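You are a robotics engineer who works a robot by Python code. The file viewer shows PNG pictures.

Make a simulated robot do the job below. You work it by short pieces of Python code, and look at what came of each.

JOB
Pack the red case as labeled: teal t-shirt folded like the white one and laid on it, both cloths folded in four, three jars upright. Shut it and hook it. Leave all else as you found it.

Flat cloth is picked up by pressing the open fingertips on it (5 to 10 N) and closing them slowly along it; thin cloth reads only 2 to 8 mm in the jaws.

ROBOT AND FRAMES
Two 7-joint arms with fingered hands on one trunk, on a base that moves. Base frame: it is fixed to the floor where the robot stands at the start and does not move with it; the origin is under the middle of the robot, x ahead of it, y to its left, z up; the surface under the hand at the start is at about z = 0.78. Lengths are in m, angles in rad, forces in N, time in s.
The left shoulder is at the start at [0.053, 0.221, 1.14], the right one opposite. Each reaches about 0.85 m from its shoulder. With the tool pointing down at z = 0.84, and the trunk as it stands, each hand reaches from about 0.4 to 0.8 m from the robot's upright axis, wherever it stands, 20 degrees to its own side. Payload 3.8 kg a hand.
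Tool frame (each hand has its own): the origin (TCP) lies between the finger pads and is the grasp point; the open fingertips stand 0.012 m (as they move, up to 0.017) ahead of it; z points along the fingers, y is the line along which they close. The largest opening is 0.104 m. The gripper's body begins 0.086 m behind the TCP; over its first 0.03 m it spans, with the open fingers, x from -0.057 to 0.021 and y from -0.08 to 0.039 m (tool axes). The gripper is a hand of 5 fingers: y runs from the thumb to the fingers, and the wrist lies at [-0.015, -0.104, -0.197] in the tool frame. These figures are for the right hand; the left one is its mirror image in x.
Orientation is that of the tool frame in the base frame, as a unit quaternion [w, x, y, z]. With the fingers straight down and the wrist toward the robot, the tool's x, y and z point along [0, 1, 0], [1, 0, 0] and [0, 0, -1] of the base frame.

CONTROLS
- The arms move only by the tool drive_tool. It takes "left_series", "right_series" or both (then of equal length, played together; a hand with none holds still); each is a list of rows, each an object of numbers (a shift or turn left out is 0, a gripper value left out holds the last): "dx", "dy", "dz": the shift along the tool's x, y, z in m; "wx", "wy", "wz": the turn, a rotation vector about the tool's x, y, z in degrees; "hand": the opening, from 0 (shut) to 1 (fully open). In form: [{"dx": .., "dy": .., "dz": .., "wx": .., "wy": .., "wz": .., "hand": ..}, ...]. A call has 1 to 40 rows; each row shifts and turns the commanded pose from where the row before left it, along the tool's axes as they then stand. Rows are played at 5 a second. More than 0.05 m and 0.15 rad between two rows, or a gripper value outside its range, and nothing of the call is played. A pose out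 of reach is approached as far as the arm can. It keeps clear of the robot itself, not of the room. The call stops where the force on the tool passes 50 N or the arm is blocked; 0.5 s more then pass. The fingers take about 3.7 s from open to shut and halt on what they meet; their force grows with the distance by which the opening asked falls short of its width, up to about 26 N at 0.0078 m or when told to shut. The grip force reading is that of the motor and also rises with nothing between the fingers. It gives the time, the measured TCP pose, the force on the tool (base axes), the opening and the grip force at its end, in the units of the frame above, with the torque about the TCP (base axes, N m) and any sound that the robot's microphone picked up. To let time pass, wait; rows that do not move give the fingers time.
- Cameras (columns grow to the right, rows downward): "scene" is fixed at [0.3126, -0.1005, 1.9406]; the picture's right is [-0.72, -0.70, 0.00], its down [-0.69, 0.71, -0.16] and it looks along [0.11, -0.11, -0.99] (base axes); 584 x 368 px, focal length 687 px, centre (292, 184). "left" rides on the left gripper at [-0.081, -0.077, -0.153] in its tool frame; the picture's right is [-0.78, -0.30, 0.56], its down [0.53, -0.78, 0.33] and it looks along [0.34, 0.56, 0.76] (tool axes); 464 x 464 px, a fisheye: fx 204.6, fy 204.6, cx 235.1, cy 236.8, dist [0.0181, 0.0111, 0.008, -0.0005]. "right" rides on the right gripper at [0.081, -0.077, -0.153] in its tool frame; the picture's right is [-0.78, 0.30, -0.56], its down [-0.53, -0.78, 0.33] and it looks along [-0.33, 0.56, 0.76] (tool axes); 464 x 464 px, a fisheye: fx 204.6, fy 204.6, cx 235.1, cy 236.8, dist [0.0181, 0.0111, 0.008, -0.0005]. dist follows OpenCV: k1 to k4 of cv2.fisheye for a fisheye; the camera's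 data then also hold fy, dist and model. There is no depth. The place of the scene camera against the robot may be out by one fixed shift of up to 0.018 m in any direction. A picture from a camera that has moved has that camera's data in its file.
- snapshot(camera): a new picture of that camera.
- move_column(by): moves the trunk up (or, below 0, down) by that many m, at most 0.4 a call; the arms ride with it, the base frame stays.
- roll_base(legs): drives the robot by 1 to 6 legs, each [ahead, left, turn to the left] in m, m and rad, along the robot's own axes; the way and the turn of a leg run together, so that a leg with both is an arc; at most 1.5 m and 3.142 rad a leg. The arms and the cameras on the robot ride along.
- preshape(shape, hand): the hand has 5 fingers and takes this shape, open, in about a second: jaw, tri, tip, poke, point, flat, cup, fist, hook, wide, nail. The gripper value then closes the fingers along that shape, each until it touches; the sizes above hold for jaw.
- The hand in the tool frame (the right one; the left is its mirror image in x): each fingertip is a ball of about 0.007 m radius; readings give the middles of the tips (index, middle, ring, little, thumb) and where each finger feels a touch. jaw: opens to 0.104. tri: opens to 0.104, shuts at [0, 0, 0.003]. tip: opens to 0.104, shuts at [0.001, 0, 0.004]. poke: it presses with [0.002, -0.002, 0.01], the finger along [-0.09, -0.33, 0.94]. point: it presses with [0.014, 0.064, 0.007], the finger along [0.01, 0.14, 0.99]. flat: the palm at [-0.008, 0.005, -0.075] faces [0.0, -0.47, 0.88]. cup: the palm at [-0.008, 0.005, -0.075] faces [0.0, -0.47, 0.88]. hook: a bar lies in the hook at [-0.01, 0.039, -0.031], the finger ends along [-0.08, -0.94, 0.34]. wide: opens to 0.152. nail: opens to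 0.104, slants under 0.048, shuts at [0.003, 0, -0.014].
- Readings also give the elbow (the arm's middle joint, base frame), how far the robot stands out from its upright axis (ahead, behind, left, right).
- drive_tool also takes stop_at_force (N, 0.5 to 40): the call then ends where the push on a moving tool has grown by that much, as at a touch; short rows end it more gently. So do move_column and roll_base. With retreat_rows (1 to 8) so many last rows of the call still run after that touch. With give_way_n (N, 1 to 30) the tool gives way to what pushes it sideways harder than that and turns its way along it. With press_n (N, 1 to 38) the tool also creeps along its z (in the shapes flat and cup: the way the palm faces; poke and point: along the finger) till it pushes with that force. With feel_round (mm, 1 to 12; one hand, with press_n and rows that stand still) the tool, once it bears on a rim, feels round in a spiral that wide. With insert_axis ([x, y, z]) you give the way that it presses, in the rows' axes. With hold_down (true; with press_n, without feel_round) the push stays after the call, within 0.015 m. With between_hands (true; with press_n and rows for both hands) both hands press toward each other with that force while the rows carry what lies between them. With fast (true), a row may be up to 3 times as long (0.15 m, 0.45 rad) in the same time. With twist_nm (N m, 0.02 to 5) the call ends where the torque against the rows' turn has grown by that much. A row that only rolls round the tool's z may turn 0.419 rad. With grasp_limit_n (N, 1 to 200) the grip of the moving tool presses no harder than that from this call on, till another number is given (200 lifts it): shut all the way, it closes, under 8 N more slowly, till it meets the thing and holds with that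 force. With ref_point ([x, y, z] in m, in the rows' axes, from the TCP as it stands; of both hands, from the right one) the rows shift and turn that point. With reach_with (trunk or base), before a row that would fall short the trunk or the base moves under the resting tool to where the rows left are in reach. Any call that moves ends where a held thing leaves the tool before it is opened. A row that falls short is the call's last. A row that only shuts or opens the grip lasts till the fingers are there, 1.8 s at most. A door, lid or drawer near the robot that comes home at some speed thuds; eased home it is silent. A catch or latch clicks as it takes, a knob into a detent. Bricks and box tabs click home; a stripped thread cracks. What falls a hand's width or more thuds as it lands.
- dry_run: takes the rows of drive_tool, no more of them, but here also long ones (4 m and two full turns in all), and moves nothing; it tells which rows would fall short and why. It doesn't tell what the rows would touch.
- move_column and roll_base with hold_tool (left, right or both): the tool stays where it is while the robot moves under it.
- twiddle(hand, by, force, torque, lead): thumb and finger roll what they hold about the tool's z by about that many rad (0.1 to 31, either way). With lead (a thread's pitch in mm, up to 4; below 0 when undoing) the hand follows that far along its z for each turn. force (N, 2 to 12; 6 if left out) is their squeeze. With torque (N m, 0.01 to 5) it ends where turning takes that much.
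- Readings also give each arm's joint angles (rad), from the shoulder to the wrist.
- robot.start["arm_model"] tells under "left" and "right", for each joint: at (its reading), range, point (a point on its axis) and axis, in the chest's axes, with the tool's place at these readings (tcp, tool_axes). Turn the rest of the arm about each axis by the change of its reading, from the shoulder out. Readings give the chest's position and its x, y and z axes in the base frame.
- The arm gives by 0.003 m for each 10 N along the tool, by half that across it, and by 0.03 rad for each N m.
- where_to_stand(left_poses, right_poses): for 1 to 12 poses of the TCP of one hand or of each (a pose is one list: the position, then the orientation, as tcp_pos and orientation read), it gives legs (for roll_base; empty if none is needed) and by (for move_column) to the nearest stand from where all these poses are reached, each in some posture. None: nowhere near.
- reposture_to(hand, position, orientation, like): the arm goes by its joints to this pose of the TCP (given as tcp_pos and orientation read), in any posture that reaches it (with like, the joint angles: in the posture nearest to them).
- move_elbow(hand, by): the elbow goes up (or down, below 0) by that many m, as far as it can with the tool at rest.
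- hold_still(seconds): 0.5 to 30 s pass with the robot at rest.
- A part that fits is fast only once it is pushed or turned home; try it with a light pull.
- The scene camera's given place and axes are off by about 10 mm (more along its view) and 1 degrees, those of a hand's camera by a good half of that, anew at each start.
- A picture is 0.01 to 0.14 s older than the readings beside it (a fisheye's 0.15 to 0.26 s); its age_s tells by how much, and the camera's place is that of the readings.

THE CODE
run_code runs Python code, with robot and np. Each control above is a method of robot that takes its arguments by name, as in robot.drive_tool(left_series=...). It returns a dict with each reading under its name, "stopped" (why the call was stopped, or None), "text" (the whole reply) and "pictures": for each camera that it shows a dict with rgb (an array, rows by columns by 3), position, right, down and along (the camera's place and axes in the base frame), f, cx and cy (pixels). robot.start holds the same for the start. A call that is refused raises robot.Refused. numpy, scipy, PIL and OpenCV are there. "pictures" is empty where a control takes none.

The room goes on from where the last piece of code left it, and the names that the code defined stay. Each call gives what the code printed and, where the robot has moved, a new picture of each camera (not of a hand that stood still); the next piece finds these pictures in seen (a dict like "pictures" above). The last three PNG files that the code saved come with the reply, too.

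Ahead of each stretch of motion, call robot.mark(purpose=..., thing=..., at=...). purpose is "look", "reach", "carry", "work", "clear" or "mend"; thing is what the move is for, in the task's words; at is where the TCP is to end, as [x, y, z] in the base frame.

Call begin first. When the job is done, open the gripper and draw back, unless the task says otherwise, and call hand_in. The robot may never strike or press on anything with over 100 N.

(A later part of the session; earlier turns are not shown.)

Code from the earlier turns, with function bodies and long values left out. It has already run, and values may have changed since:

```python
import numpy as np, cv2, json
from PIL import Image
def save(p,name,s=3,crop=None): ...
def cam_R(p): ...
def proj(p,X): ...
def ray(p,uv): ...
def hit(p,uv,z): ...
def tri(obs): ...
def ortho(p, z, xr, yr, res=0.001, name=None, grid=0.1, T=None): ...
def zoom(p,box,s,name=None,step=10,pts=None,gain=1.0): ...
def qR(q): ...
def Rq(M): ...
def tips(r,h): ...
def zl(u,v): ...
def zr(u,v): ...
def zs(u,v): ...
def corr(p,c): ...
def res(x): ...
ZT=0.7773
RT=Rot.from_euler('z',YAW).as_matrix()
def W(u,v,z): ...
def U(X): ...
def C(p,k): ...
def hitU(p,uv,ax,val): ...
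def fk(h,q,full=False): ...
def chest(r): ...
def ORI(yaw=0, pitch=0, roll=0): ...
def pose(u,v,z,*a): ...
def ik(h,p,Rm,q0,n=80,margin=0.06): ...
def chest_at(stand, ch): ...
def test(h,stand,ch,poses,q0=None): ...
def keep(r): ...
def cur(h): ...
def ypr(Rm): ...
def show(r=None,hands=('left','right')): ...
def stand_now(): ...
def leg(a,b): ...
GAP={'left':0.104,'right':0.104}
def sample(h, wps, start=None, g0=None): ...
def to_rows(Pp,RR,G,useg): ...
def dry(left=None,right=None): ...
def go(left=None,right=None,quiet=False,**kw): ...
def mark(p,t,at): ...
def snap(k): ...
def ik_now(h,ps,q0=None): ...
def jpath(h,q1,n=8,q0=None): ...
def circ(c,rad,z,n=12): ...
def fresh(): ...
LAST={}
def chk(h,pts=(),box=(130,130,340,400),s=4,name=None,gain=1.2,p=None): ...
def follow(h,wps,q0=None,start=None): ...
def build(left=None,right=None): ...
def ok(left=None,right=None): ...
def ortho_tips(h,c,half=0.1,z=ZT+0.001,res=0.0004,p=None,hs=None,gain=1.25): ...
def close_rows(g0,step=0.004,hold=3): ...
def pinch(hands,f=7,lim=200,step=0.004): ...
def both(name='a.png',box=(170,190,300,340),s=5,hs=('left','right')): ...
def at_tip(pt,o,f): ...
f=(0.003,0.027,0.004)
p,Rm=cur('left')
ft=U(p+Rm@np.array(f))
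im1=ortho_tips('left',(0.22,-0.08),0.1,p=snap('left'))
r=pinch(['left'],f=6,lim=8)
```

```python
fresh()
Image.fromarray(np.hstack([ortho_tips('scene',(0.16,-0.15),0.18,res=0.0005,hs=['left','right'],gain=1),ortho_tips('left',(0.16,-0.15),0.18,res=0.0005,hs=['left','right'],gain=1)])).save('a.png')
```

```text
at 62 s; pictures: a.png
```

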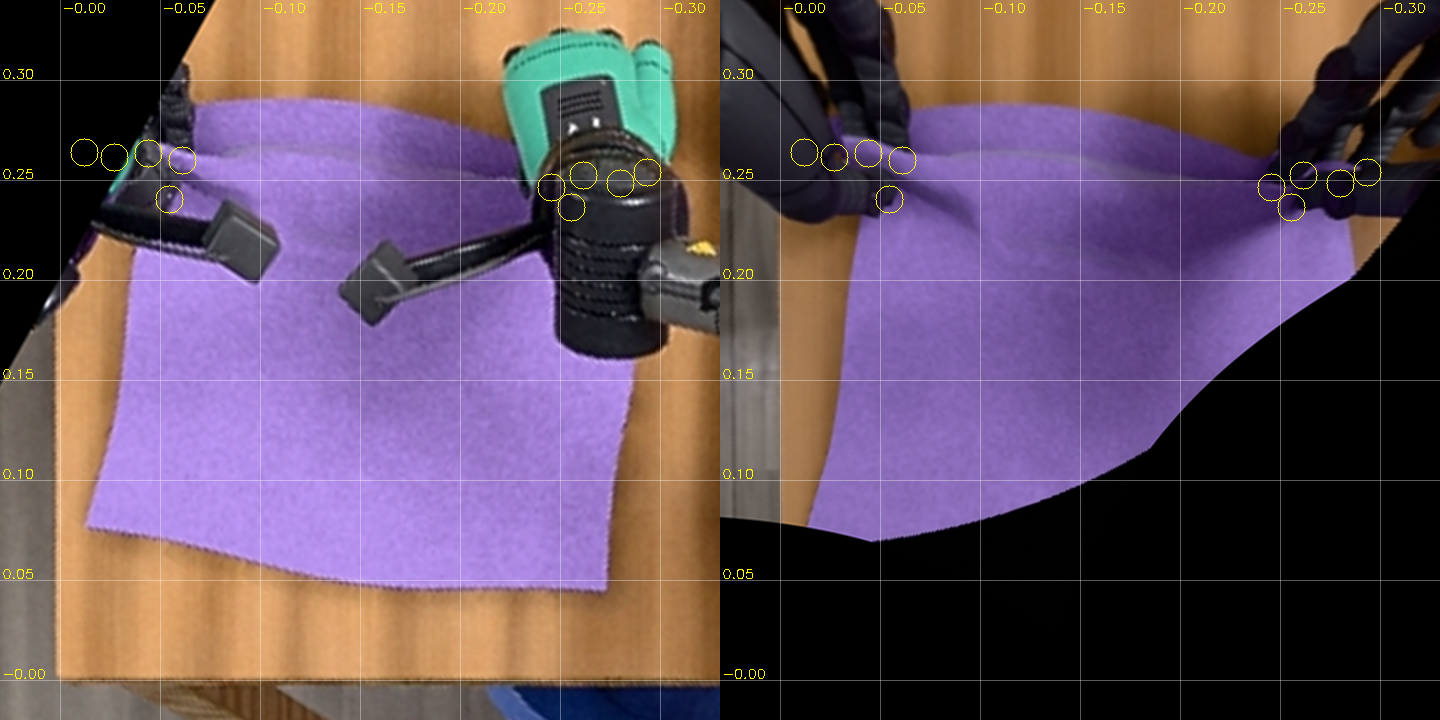

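```python
lw=[(3,(0.235,-0.053,0.815),None),(7,(0.19,-0.05,0.848),(-8,8,0)),(13,(0.135,-0.047,0.815),(-12,22,0))]
rw=[(3,(0.224,-0.253,0.813),None),(7,(0.17,-0.252,0.852),(11,8,0)),(13,(0.10,-0.251,0.814),(10,22,0))]
if ok(lw,rw):
    mark('work','purple cloth',(0.10,-0.251,0.814))
    r=go(lw,rw); both(box=(130,170,340,400),s=3)
    Image.fromarray(ortho_tips('scene',(0.16,-0.15),0.18,res=0.0005,hs=['left','right'],gain=1,p=snap('scene'))).save('b.png')
```

```text
left [ 0.1345 -0.0471  0.8119] [-12.1  21.8   0.1] F [-0.  -0.3 -0.6] gap 0.0162 gf 7.3 q [ 0.8   1.25 -1.26  2.29 -0.07 -0.85  1.4 ]
right [ 0.0997 -0.2509  0.8123] [10.1 21.8  0. ] F [-0.2  0.7  0. ] gap 0.0025 gf 7.9 q [ 1.58  0.64 -2.1   2.26  0.01 -1.39  1.9 ]
at 65 s; pictures: scene, right, left, a.png, b.png
```

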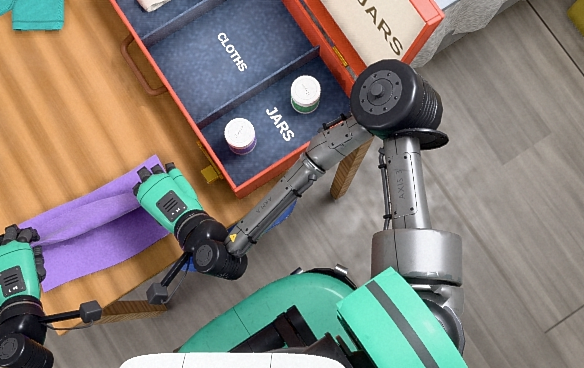

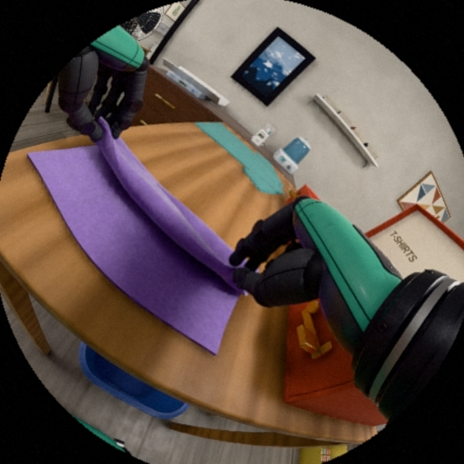

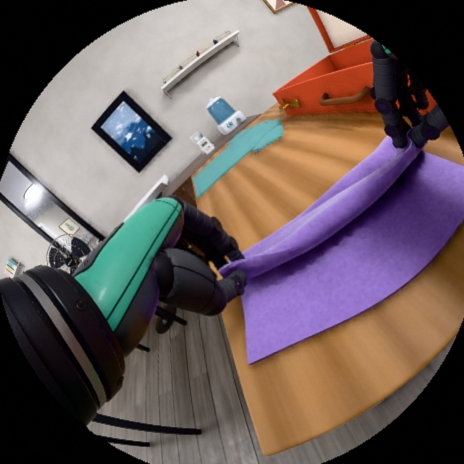

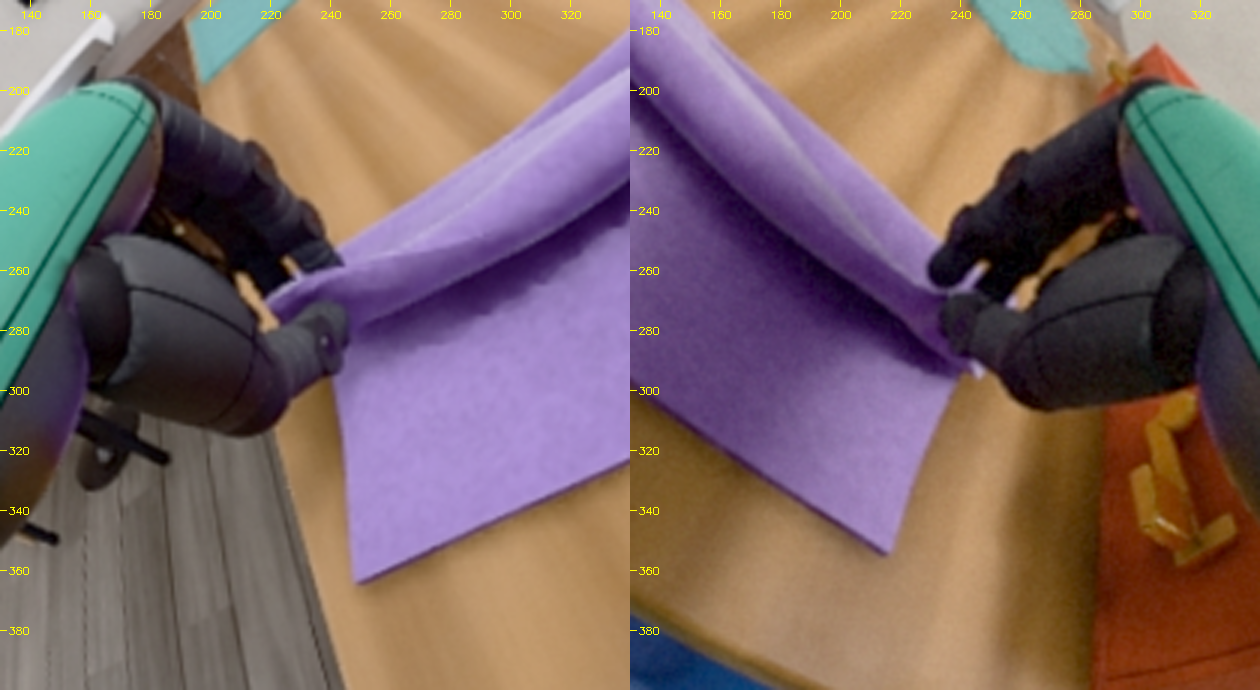

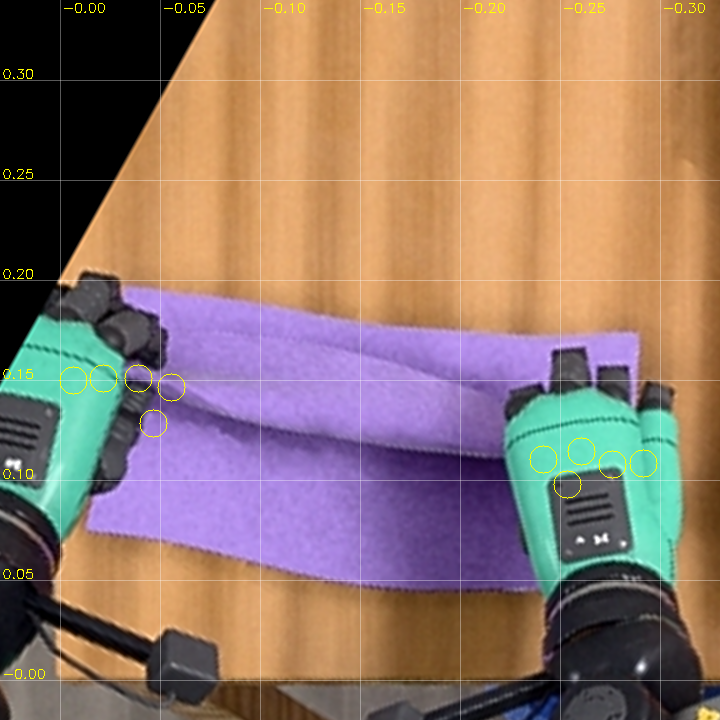

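```python
fresh()
pl,pr=U(cur('left')[0]),U(cur('right')[0])
GAP['left']=0.012;GAP['right']=0.004
r=go([(7,pl+[-0.018,0,-0.006],None,0.045),(8,None)],[(7,pr+[-0.018,0,-0.006],None,0.042),(8,None)])
def sview(name='b.png',c=(0.16,-0.15),half=0.18):
    Image.fromarray(ortho_tips('scene',c,half,res=0.0005,hs=['left','right'],gain=1,p=snap('scene'))).save(name)
both(box=(130,170,340,400),s=3); sview()
```

```text
left [ 0.1169 -0.0469  0.806 ] [-12.1  21.6   0.1] F [ 0.2 -0.5 -0.6] gap 0.0431 gf 0.0 q [ 0.76  1.27 -1.27  2.33 -0.13 -0.86  1.44]
right [ 0.0813 -0.251   0.8062] [10.  21.8  0. ] F [-0.1  0.6  0.2] gap 0.0403 gf 0.1 q [ 1.56  0.62 -2.12  2.29 -0.02 -1.44  1.92]
at 67 s; pictures: scene, right, left, a.png, b.png
```

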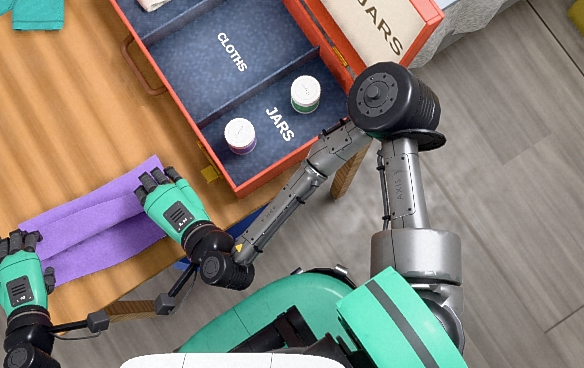

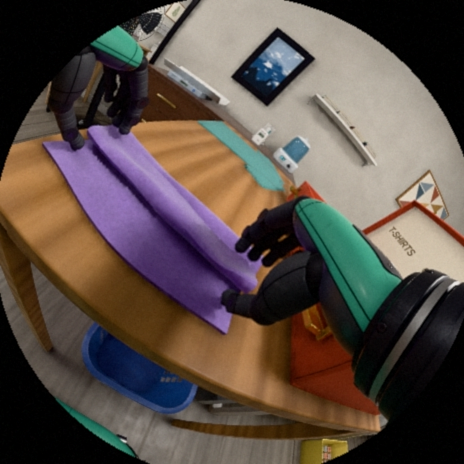

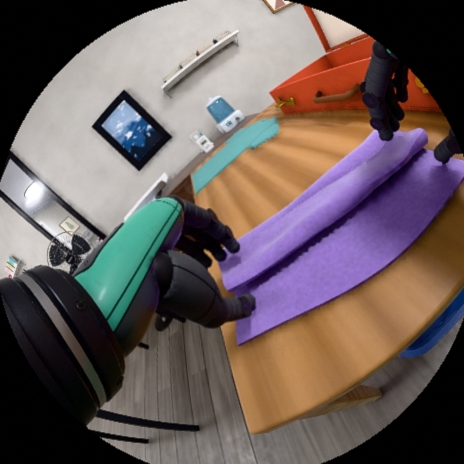

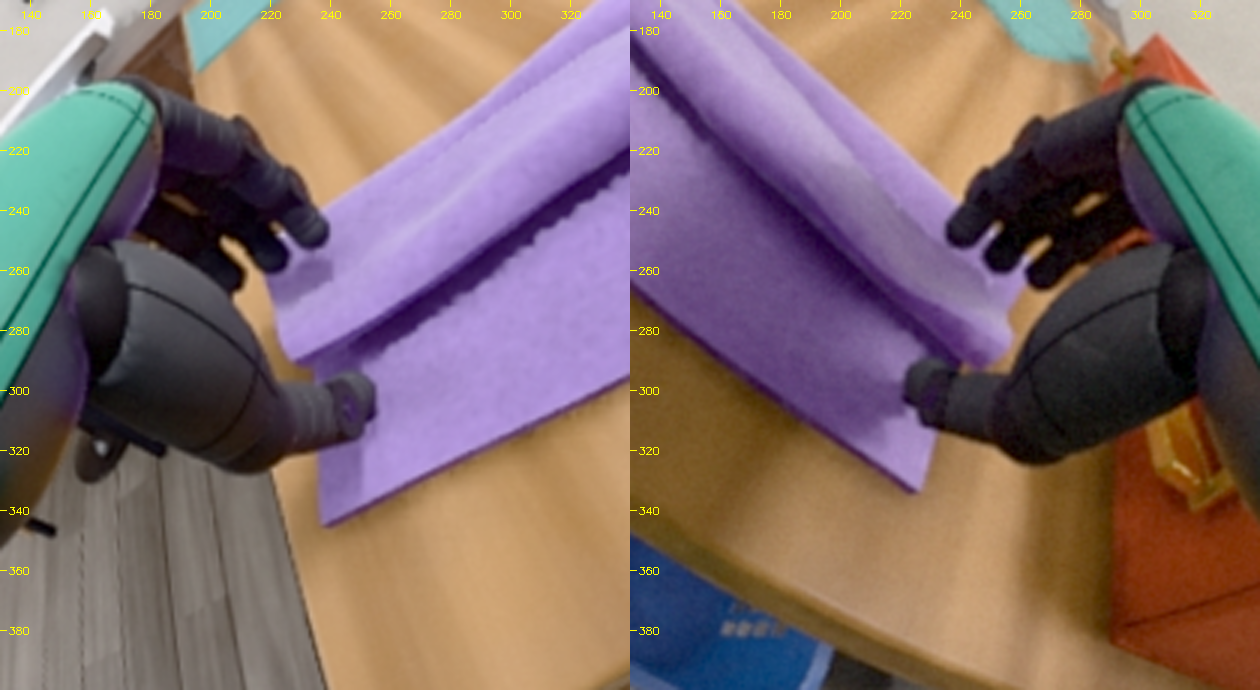

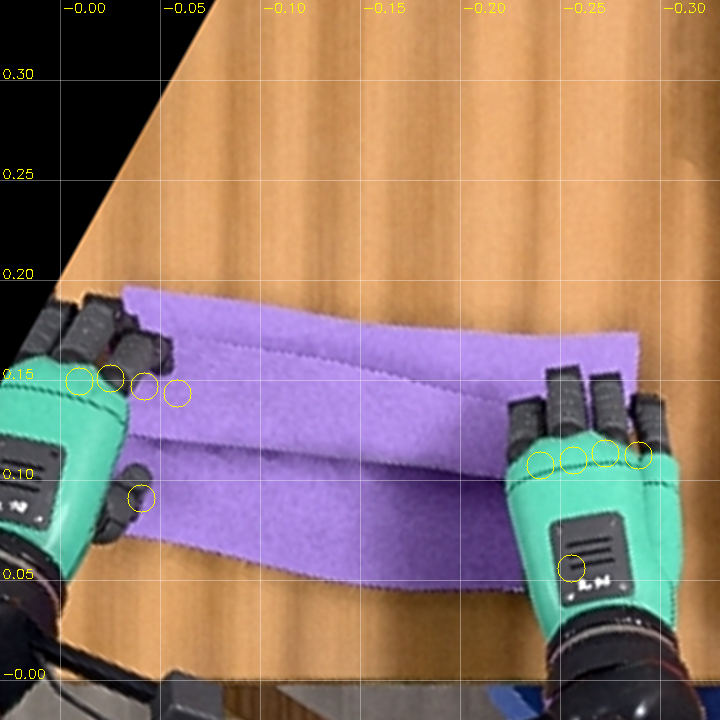

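```python
fresh()
fL=(0.003,0.028,0.004); fR=(-0.003,0.028,0.004)
oL,oR=(-10,-8,0),(6,-8,0)
lw=[(5,at_tip((0.178,-0.05,0.812),oL,fL),oL),(8,at_tip((0.178,-0.05,0.7915),oL,fL),None),(16,at_tip((0.115,-0.045,0.7915),oL,fL),None)]
rw=[(5,at_tip((0.143,-0.25,0.812),oR,fR),oR),(8,at_tip((0.143,-0.25,0.7895),oR,fR),None),(16,at_tip((0.083,-0.248,0.7895),oR,fR),None)]
if ok(lw,rw):
    mark('work','purple cloth',rw[-1][1])
    r=go(lw,rw); both(box=(130,170,340,400),s=3); sview()
```

```text
stretched 1.12 rows 18
stretched 1.12 rows 18
left [ 0.0874 -0.0428  0.7991] [-10.   -8.    0.2] F [-0.1 -0.1  0.2] gap 0.0445 gf 0.1 q [ 1.03  1.16 -1.28  2.25  0.73 -1.17  1.  ]
right [ 0.0567 -0.2479  0.7969] [ 5.9 -7.8  0.2] F [0.2 1.  2.4] gap 0.0409 gf 0.0 q [ 1.67  0.59 -1.95  2.18  0.75 -1.29  1.7 ]
at 72 s; pictures: scene, right, left, a.png, b.png
```

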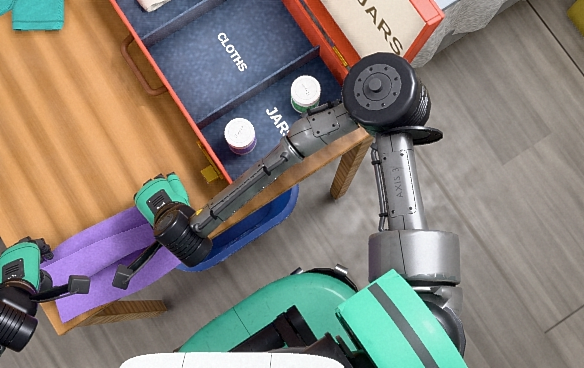

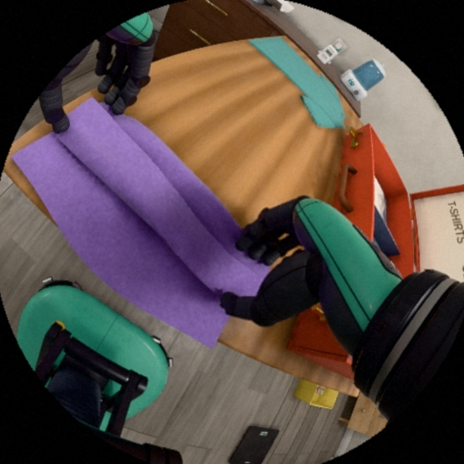

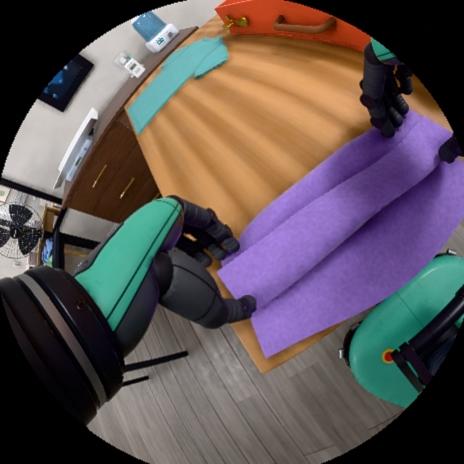

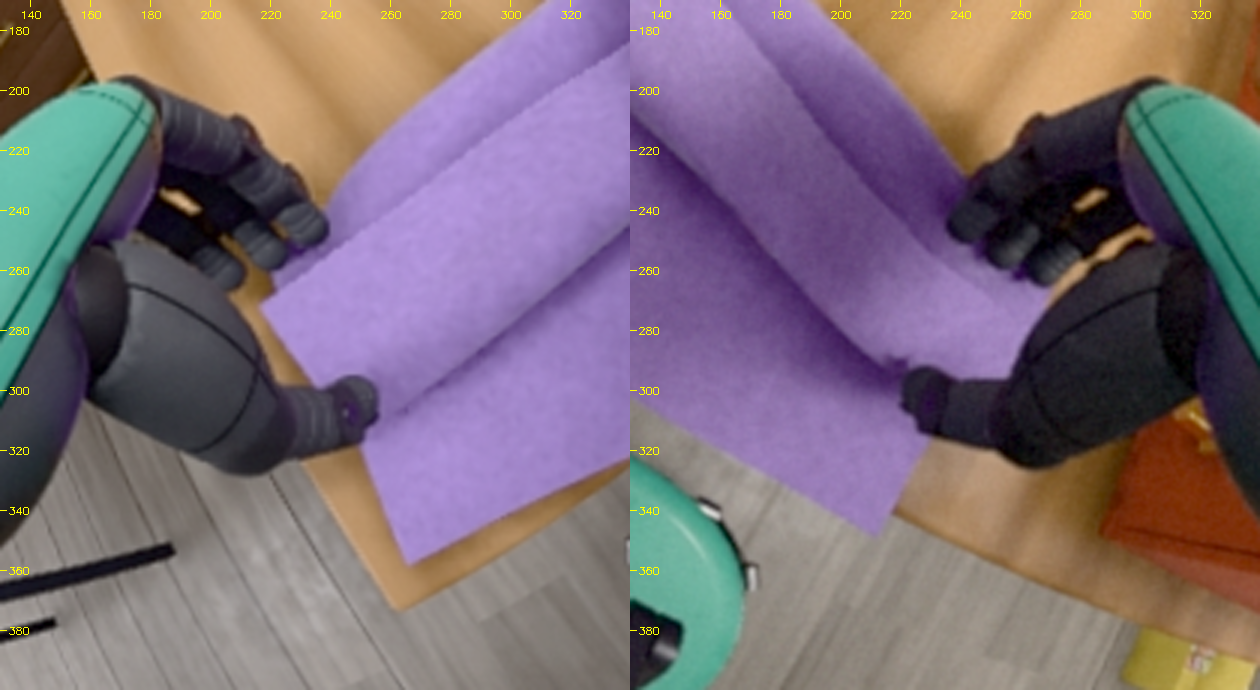

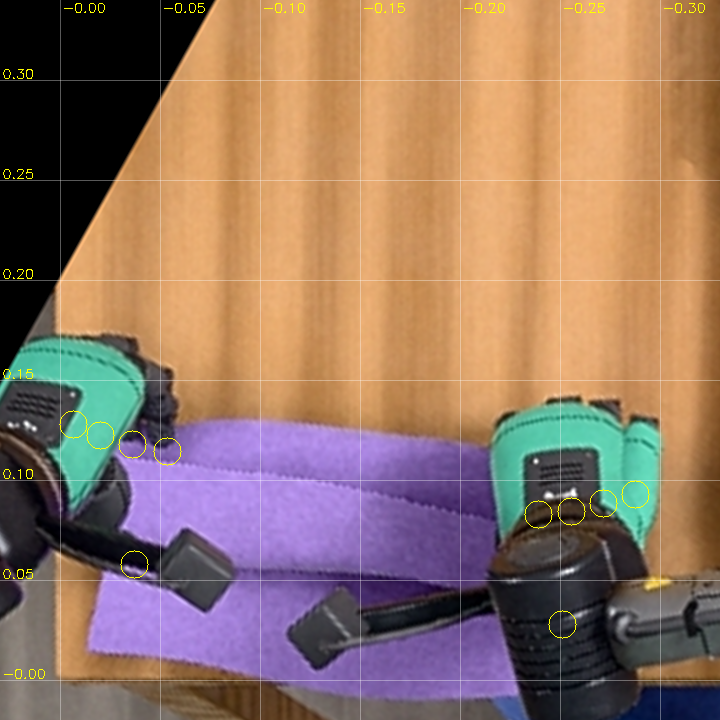

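```python
fresh()
pl,pr=U(cur('left')[0]),U(cur('right')[0])
lw=[(1,pl+[0,0,-0.002],None),(9,pl+[0.075,-0.006,-0.002],None),(12,pl+[0.075,-0.006,0.022],None)]
rw=[(1,pr+[0,0,0],None),(9,pr+[0.10,-0.003,0],None),(12,pr+[0.10,-0.003,0.024],None)]
mark('mend','purple cloth',rw[-1][1])
r=go(lw,rw); sview('c.png')
pL,pR=snap('left'),snap('right')
zoom(pL,(190,90,464,380),4,'a.png',20,None,1.1); zoom(pR,(0,70,300,380),4,'b.png',20,None,1.3)
```

```text
left [ 0.163  -0.0489  0.8216] [-10.   -7.9   0.1] F [ 0.  -0.2 -0.5] gap 0.0451 gf 0.1 q [ 1.15  1.   -1.25  2.    0.86 -1.2   0.85]
right [ 0.1562 -0.2508  0.8203] [ 6.  -7.9 -0. ] F [ 0.1 -0.1  0.2] gap 0.0423 gf 0.0 q [ 1.7   0.56 -1.87  1.88  0.94 -1.16  1.42]
at 75 s; pictures: scene, right, left, c.png, a.png, b.png
```

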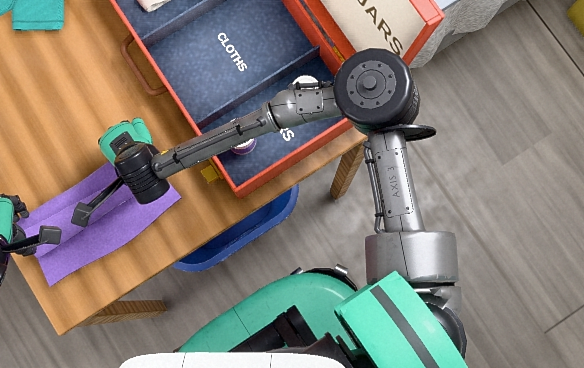

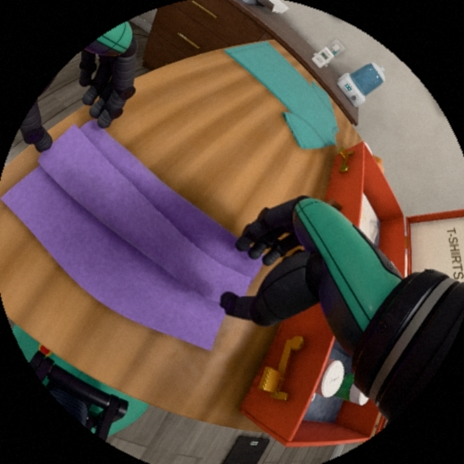

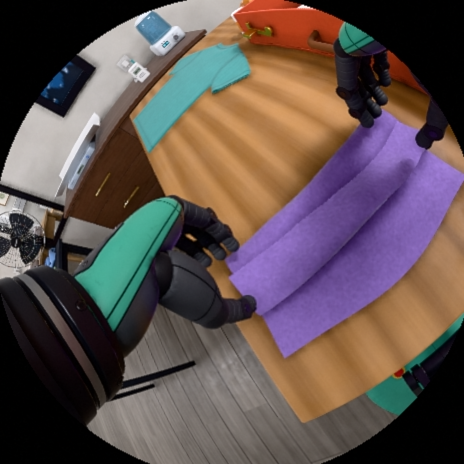

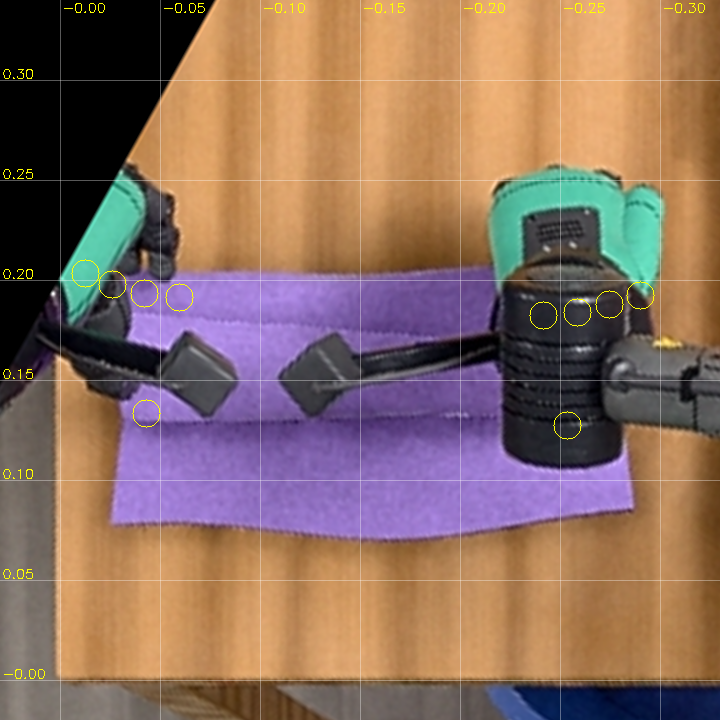

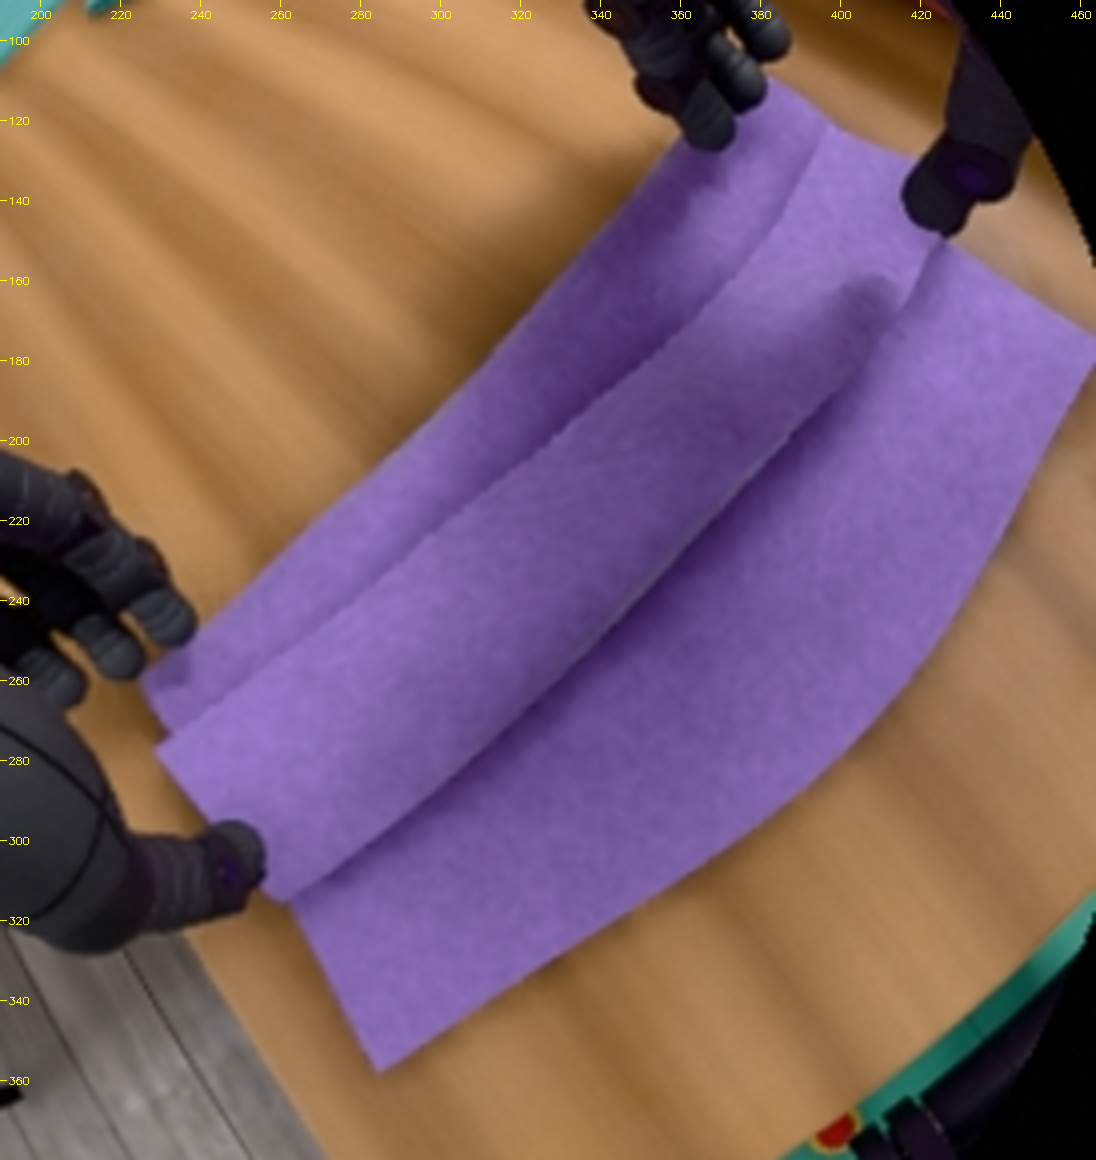

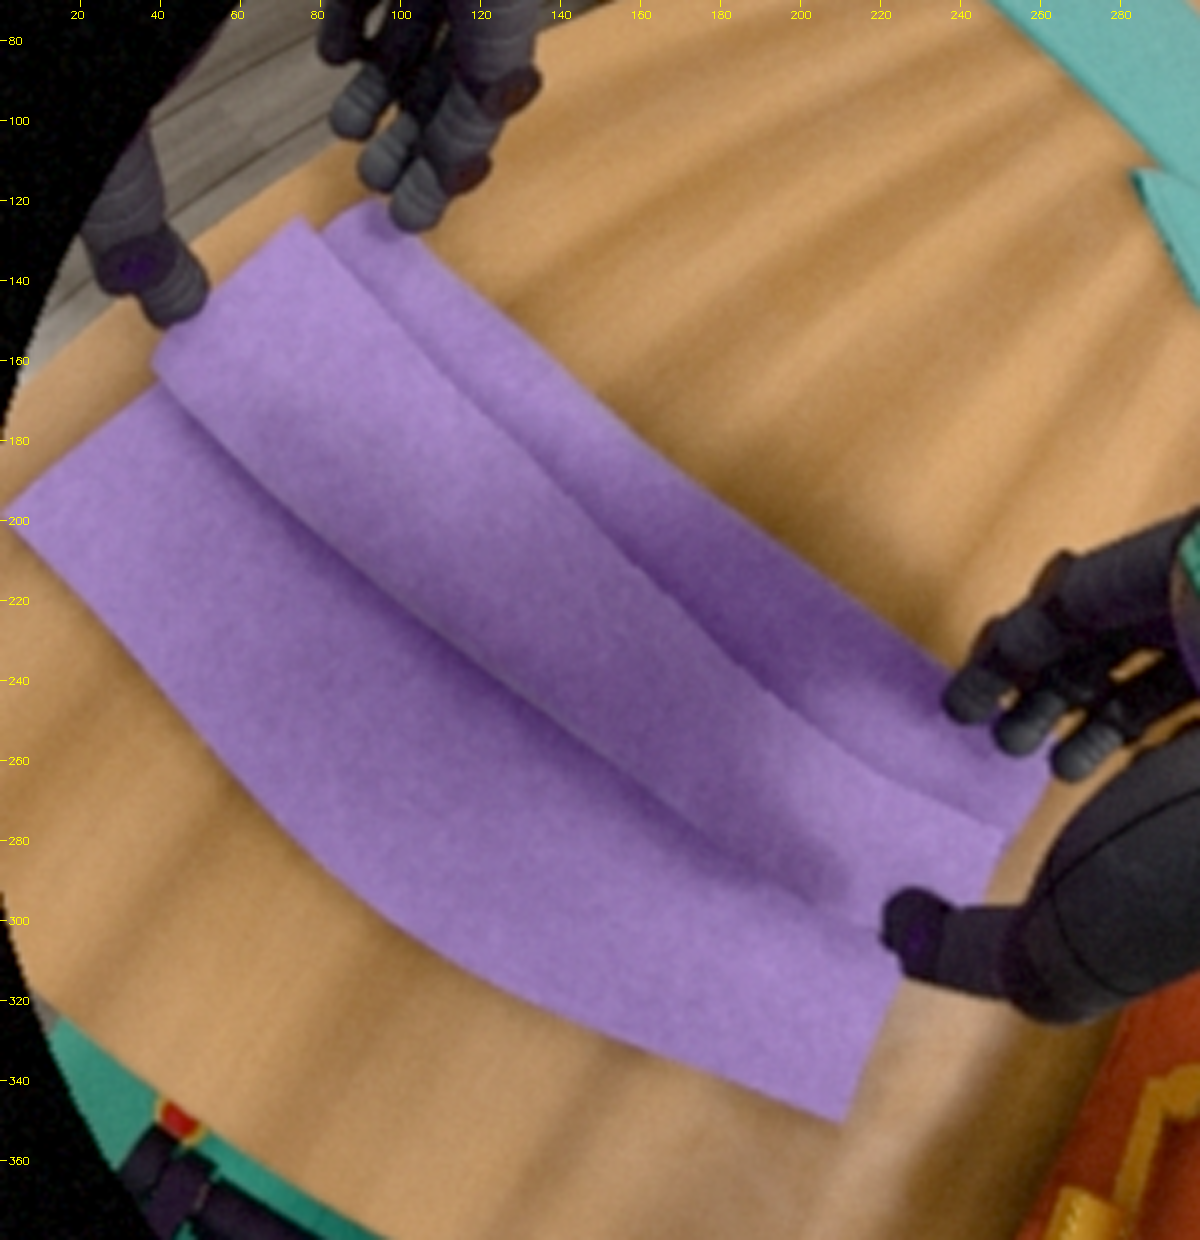

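```python
fresh()
oL,oR=(-90,0,0),(90,0,0)
lw=[(12,(0.191,-0.075,0.812),oL,0.04)]
rw=[(12,(0.191,-0.243,0.812),oR,0.04)]
print(ok(lw,rw))
lw2=lw+[(16,(0.191,-0.09,0.79),None),(24,(0.16,-0.09,0.92),None),(34,(0.26,-0.09,0.80),None)]
rw2=rw+[(16,(0.191,-0.228,0.79),None),(24,(0.16,-0.228,0.92),None),(34,(0.26,-0.228,0.80),None)]
print(ok(lw2,rw2))
for h,w in(('left',lw2),('right',rw2)):
    for q,e in follow(h,w)[::6]: print(h,q.round(2),round(e,3))
Image.fromarray(np.hstack([ortho_tips('left',(0.16,-0.1),0.1,z=ZT+0.006),ortho_tips('right',(0.16,-0.22),0.1,z=ZT+0.006)])).save('a.png')
```

```text
stretched 1.22 rows 15
True
stretched 1.22 rows 41
Traceback (most recent call last):
  File "code37", line 9, in <module>
    print(ok(lw2,rw2))
          ~~^^^^^^^^^
  File "code20", line 17, in ok
    t=robot.dry_run(**build(left,right))['text']; t='\n'.join(l for l in t.split('\n') if 'fingertips' not in l)
      ~~~~~~~~~~~~~^^^^^^^^^^^^^^^^^^^^^
Refused: the rows must be a list of 1 to 40 entries
at 75 s; pictures: scene
```

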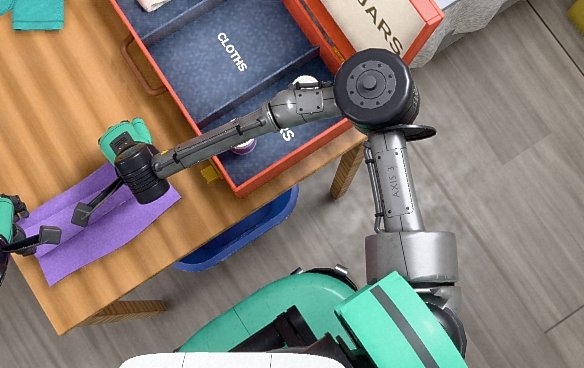

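```python
def okc(left=None,right=None):
    out={}; n=max(w[-1][0] for w in(left,right) if w); k=min(1,40/n)
    for h,w in(('left',left),('right',right)):
        if w: out[h+'_series']=to_rows(*sample(h,[(int(round(x[0]*k)),)+tuple(x[1:]) for x in w]))
    n=max(len(v) for v in out.values())
    for v in out.values(): v+=[{'dx':0.0} for _ in range(n-len(v))]
    t=robot.dry_run(**out)['text']; t='\n'.join(l for l in t.split('\n') if 'fingertips' not in l)
    if 'every row' not in t: print(t)
    return 'every row' in t
print(okc(lw2,rw2))
for h,w in(('left',lw2),('right',rw2)):
    for q,e in follow(h,w)[::6]: print(h,q.round(2),round(e,3))
Image.fromarray(np.hstack([ortho_tips('left',(0.16,-0.1),0.1,z=ZT+0.006),ortho_tips('right',(0.16,-0.22),0.1,z=ZT+0.006)])).save('a.png')
```

```text
True
left [ 1.15  1.   -1.25  1.99  0.86 -1.19  0.85] 0.0
left [ 1.18  1.   -1.25  1.8   1.36 -0.93 -0.14] 0.0
left [ 1.21  0.8  -1.2   1.44  1.8  -1.18 -1.11] 0.0
left [ 1.2   0.78 -1.22  1.47  1.78 -1.16 -1.07] 0.0
left [ 1.34  0.89 -1.14  1.69  1.84 -1.29 -0.88] 0.0
left [ 1.29  0.68 -1.19  1.3   1.8  -1.25 -1.11] 0.0
right [ 1.7   0.55 -1.87  1.88  0.93 -1.16  1.42] 0.0
right [ 1.73  0.65 -1.92  1.77  1.29 -0.68  0.43] 0.0
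right [ 1.55  0.55 -1.7   1.4   1.99 -0.88 -0.95] 0.0
right [ 1.55  0.53 -1.71  1.41  1.97 -0.86 -0.91] 0.0
right [ 1.75  0.63 -1.67  1.63  2.   -0.96 -0.72] 0.0
right [ 1.59  0.44 -1.66  1.23  2.04 -0.97 -0.99] 0.0
at 75 s; pictures: scene, a.png
```

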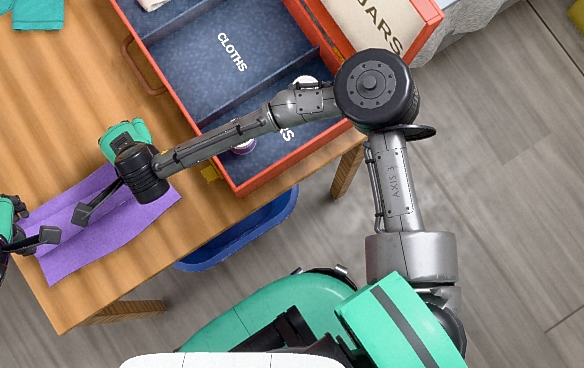

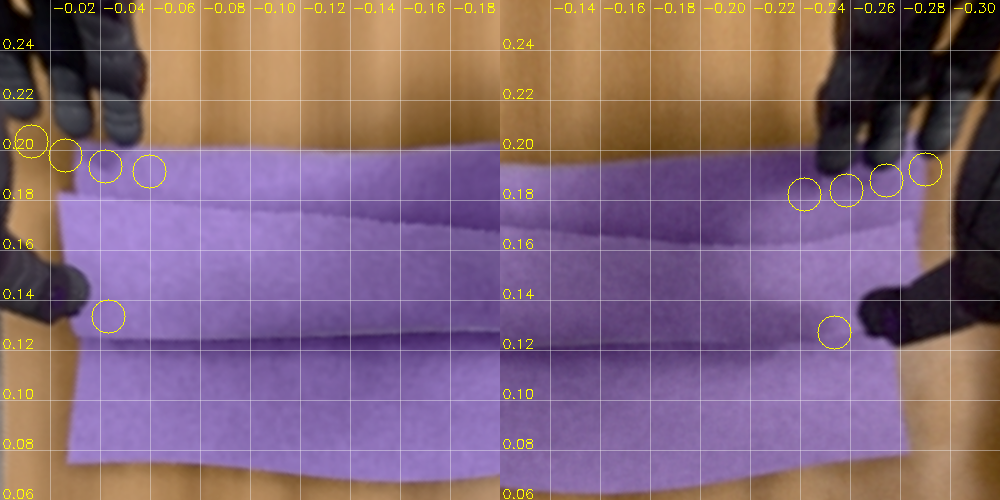

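```python
lw=[(12,(0.191,-0.076,0.812),oL,0.04)]
rw=[(12,(0.187,-0.241,0.812),oR,0.04)]
mark('mend','purple cloth',(0.187,-0.241,0.792))
r=go(lw,rw)
Image.fromarray(np.hstack([ortho_tips('left',(0.16,-0.1),0.1,z=ZT+0.006,p=snap('left')),ortho_tips('right',(0.16,-0.22),0.1,z=ZT+0.006,p=snap('right'))])).save('a.png')
```

```text
stretched 1.22 rows 15
left [ 0.1907 -0.0758  0.8109] [-90.1   0.   -0.2] F [-0.4  0.  -0.7] gap 0.0398 gf 0.1 q [ 1.19  0.79 -1.18  1.44  1.78 -1.19 -1.11]
right [ 0.1865 -0.2409  0.8125] [89.8 -0.   0.2] F [-0.2  0.1  0.3] gap 0.0412 gf 0.1 q [ 1.54  0.56 -1.68  1.42  1.96 -0.88 -0.92]
at 78 s; pictures: scene, right, left, a.png
```

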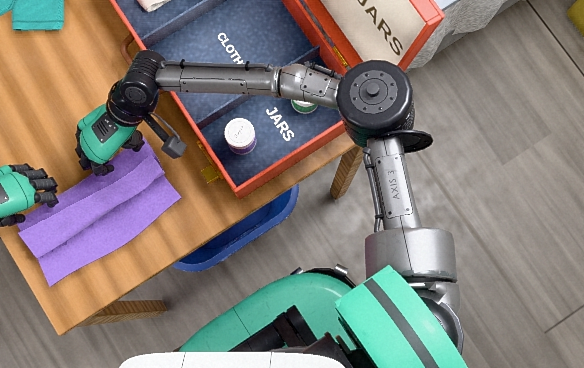

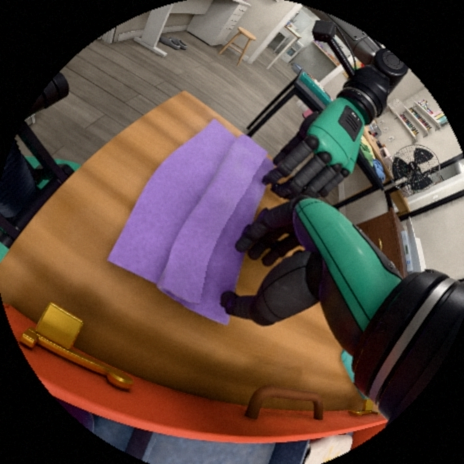

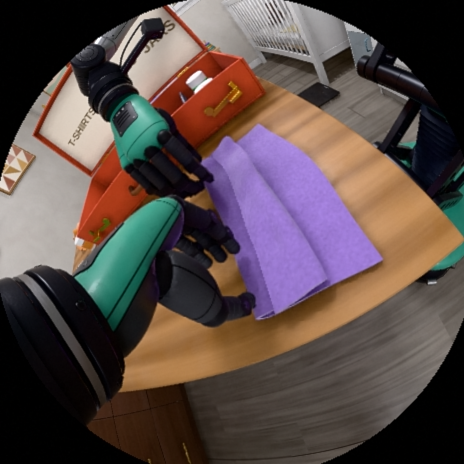

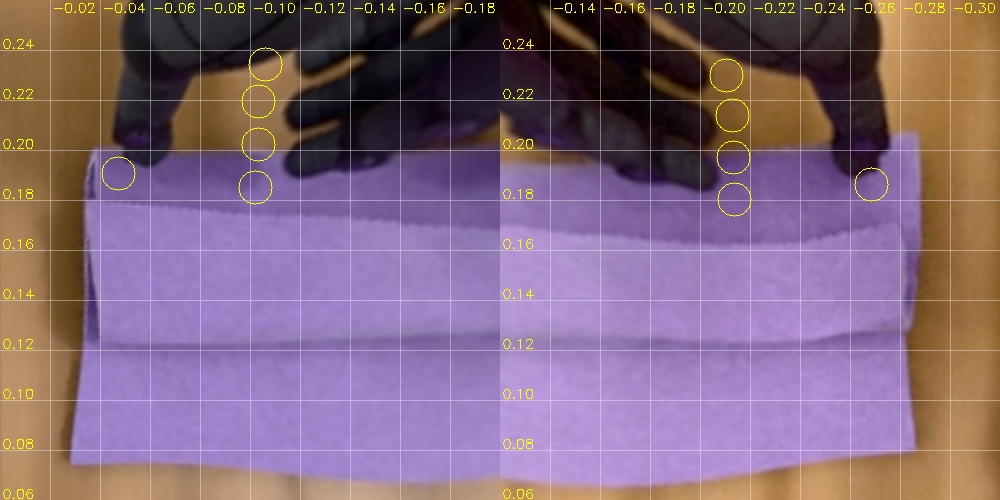

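```python
fresh()
def land(L_=None,R_=None,f=6,n=3,m=6):
    r=go([(n,L_,None)] if L_ is not None else None,[(n,R_,None)] if R_ is not None else None,quiet=True)
    r=go([(m,None,None)] if L_ is not None else None,[(m,None,None)] if R_ is not None else None,press_n=f); return r
def pinch(hands,f=6,lim=10,step=0.004,shift=None,hold=3):
    b={}
    for h in hands:
        rows=close_rows(GAP[h],step,hold); n=len(rows)-hold
        if shift and h in shift:
            d=cur(h)[1].T@RT@np.array(shift[h])/(n-1)
            for x in rows[:n-1]: x.update(dx=float(d[0]),dy=float(d[1]),dz=float(d[2]))
        b[h+'_series']=rows
    n=max(len(v) for v in b.values())
    for v in b.values(): v+=[{'hand':0.0}]*(n-len(v))
    r=keep(robot.drive_tool(**b,press_n=f,grasp_limit_n=lim))
    for h in hands: GAP[h]=0.0
    show(r,hands)
    for h in hands: print(h,'tips',r[h+'_fingertips'][0],r[h+'_fingertips'][1],r[h+'_fingertips'][4])
    return r
r=land((0.189,-0.077,0.799),(0.184,-0.241,0.797))
r=pinch(['left','right'],shift={'left':(0,-0.014,0),'right':(0,0.014,0)})
both(box=(160,170,320,350),s=4)
```

```text
left [ 0.1895 -0.0781  0.7925] [-90.    0.1  -0.1] F [-0.3  0.1  5.3] gap 0.0403 gf 0.1 q [ 1.16  0.77 -1.19  1.42  1.77 -1.16 -1.13]
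right [ 0.1837 -0.2411  0.7918] [89.7 -0.   0.1] F [-0.  -0.4  4.3] gap 0.0403 gf 0.0 q [ 1.49  0.55 -1.68  1.4   1.94 -0.86 -0.94]
left [ 0.1891 -0.0916  0.7914] [-89.9   0.2   0. ] F [ 0.4 -0.5  4.5] gap 0.014 gf 9.6 q [ 1.16  0.75 -1.19  1.42  1.75 -1.15 -1.11]
right [ 0.184  -0.227   0.7902] [89.7  0.2  0.1] F [-1.4  0.3  6.3] gap 0.0134 gf 10.3 q [ 1.49  0.52 -1.68  1.38  1.93 -0.85 -0.92]
left tips [-0.0059, 0.0124, 0.0032] [0.0111, 0.0111, 0.0027] [-0.0005, -0.0082, 0.0011]
right tips [0.006, 0.0121, 0.0027] [-0.0112, 0.012, 0.003] [-0.0009, -0.0109, 0.0017]
at 84 s; pictures: scene, right, left, a.png
```

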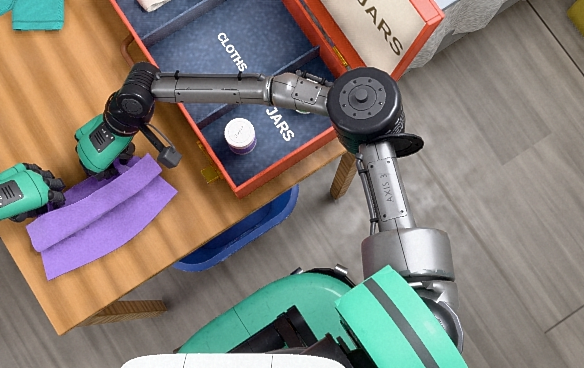

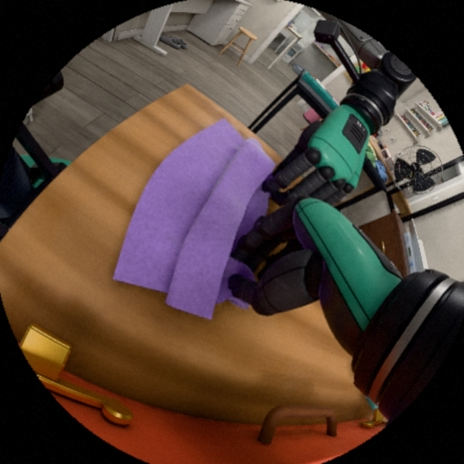

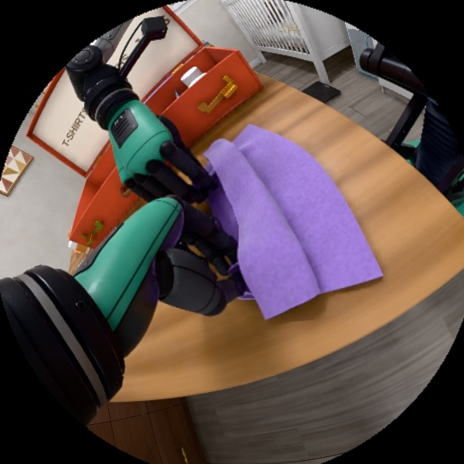

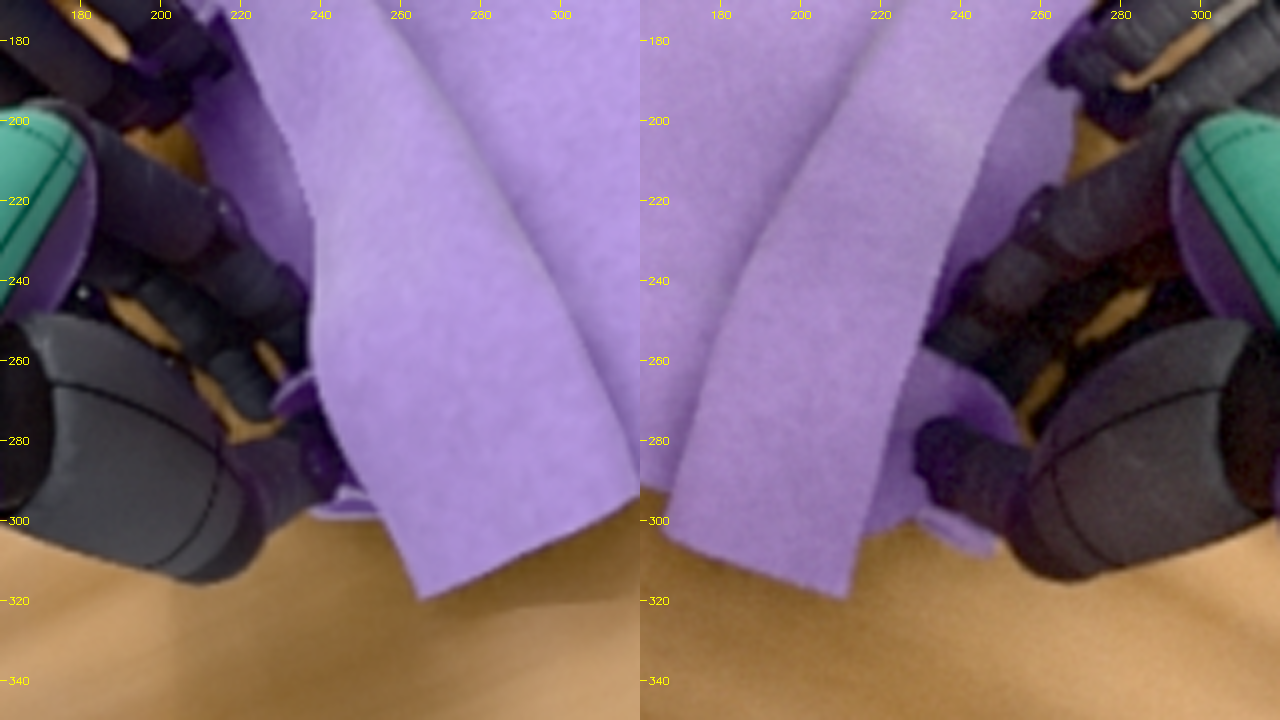

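```python
fresh()
pl,pr=U(cur('left')[0]),U(cur('right')[0])
r=go([(10,(0.15,pl[1],0.925),None)],[(10,(0.145,pr[1],0.925),None)])
both(box=(130,100,400,400),s=2.5); sview()
```

```text
left [ 0.1503 -0.0913  0.9212] [-90.    0.1  -0.2] F [-0.2 -0.1 -0.7] gap 0.0056 gf 9.9 q [ 1.31  0.91 -1.11  1.73  1.82 -1.29 -0.85]
right [ 0.1459 -0.2273  0.9216] [89.7  0.2  0.3] F [-0.3  0.   0. ] gap 0.009 gf 10.6 q [ 1.7   0.66 -1.61  1.69  1.94 -0.98 -0.66]
at 87 s; pictures: scene, right, left, a.png, b.png
```

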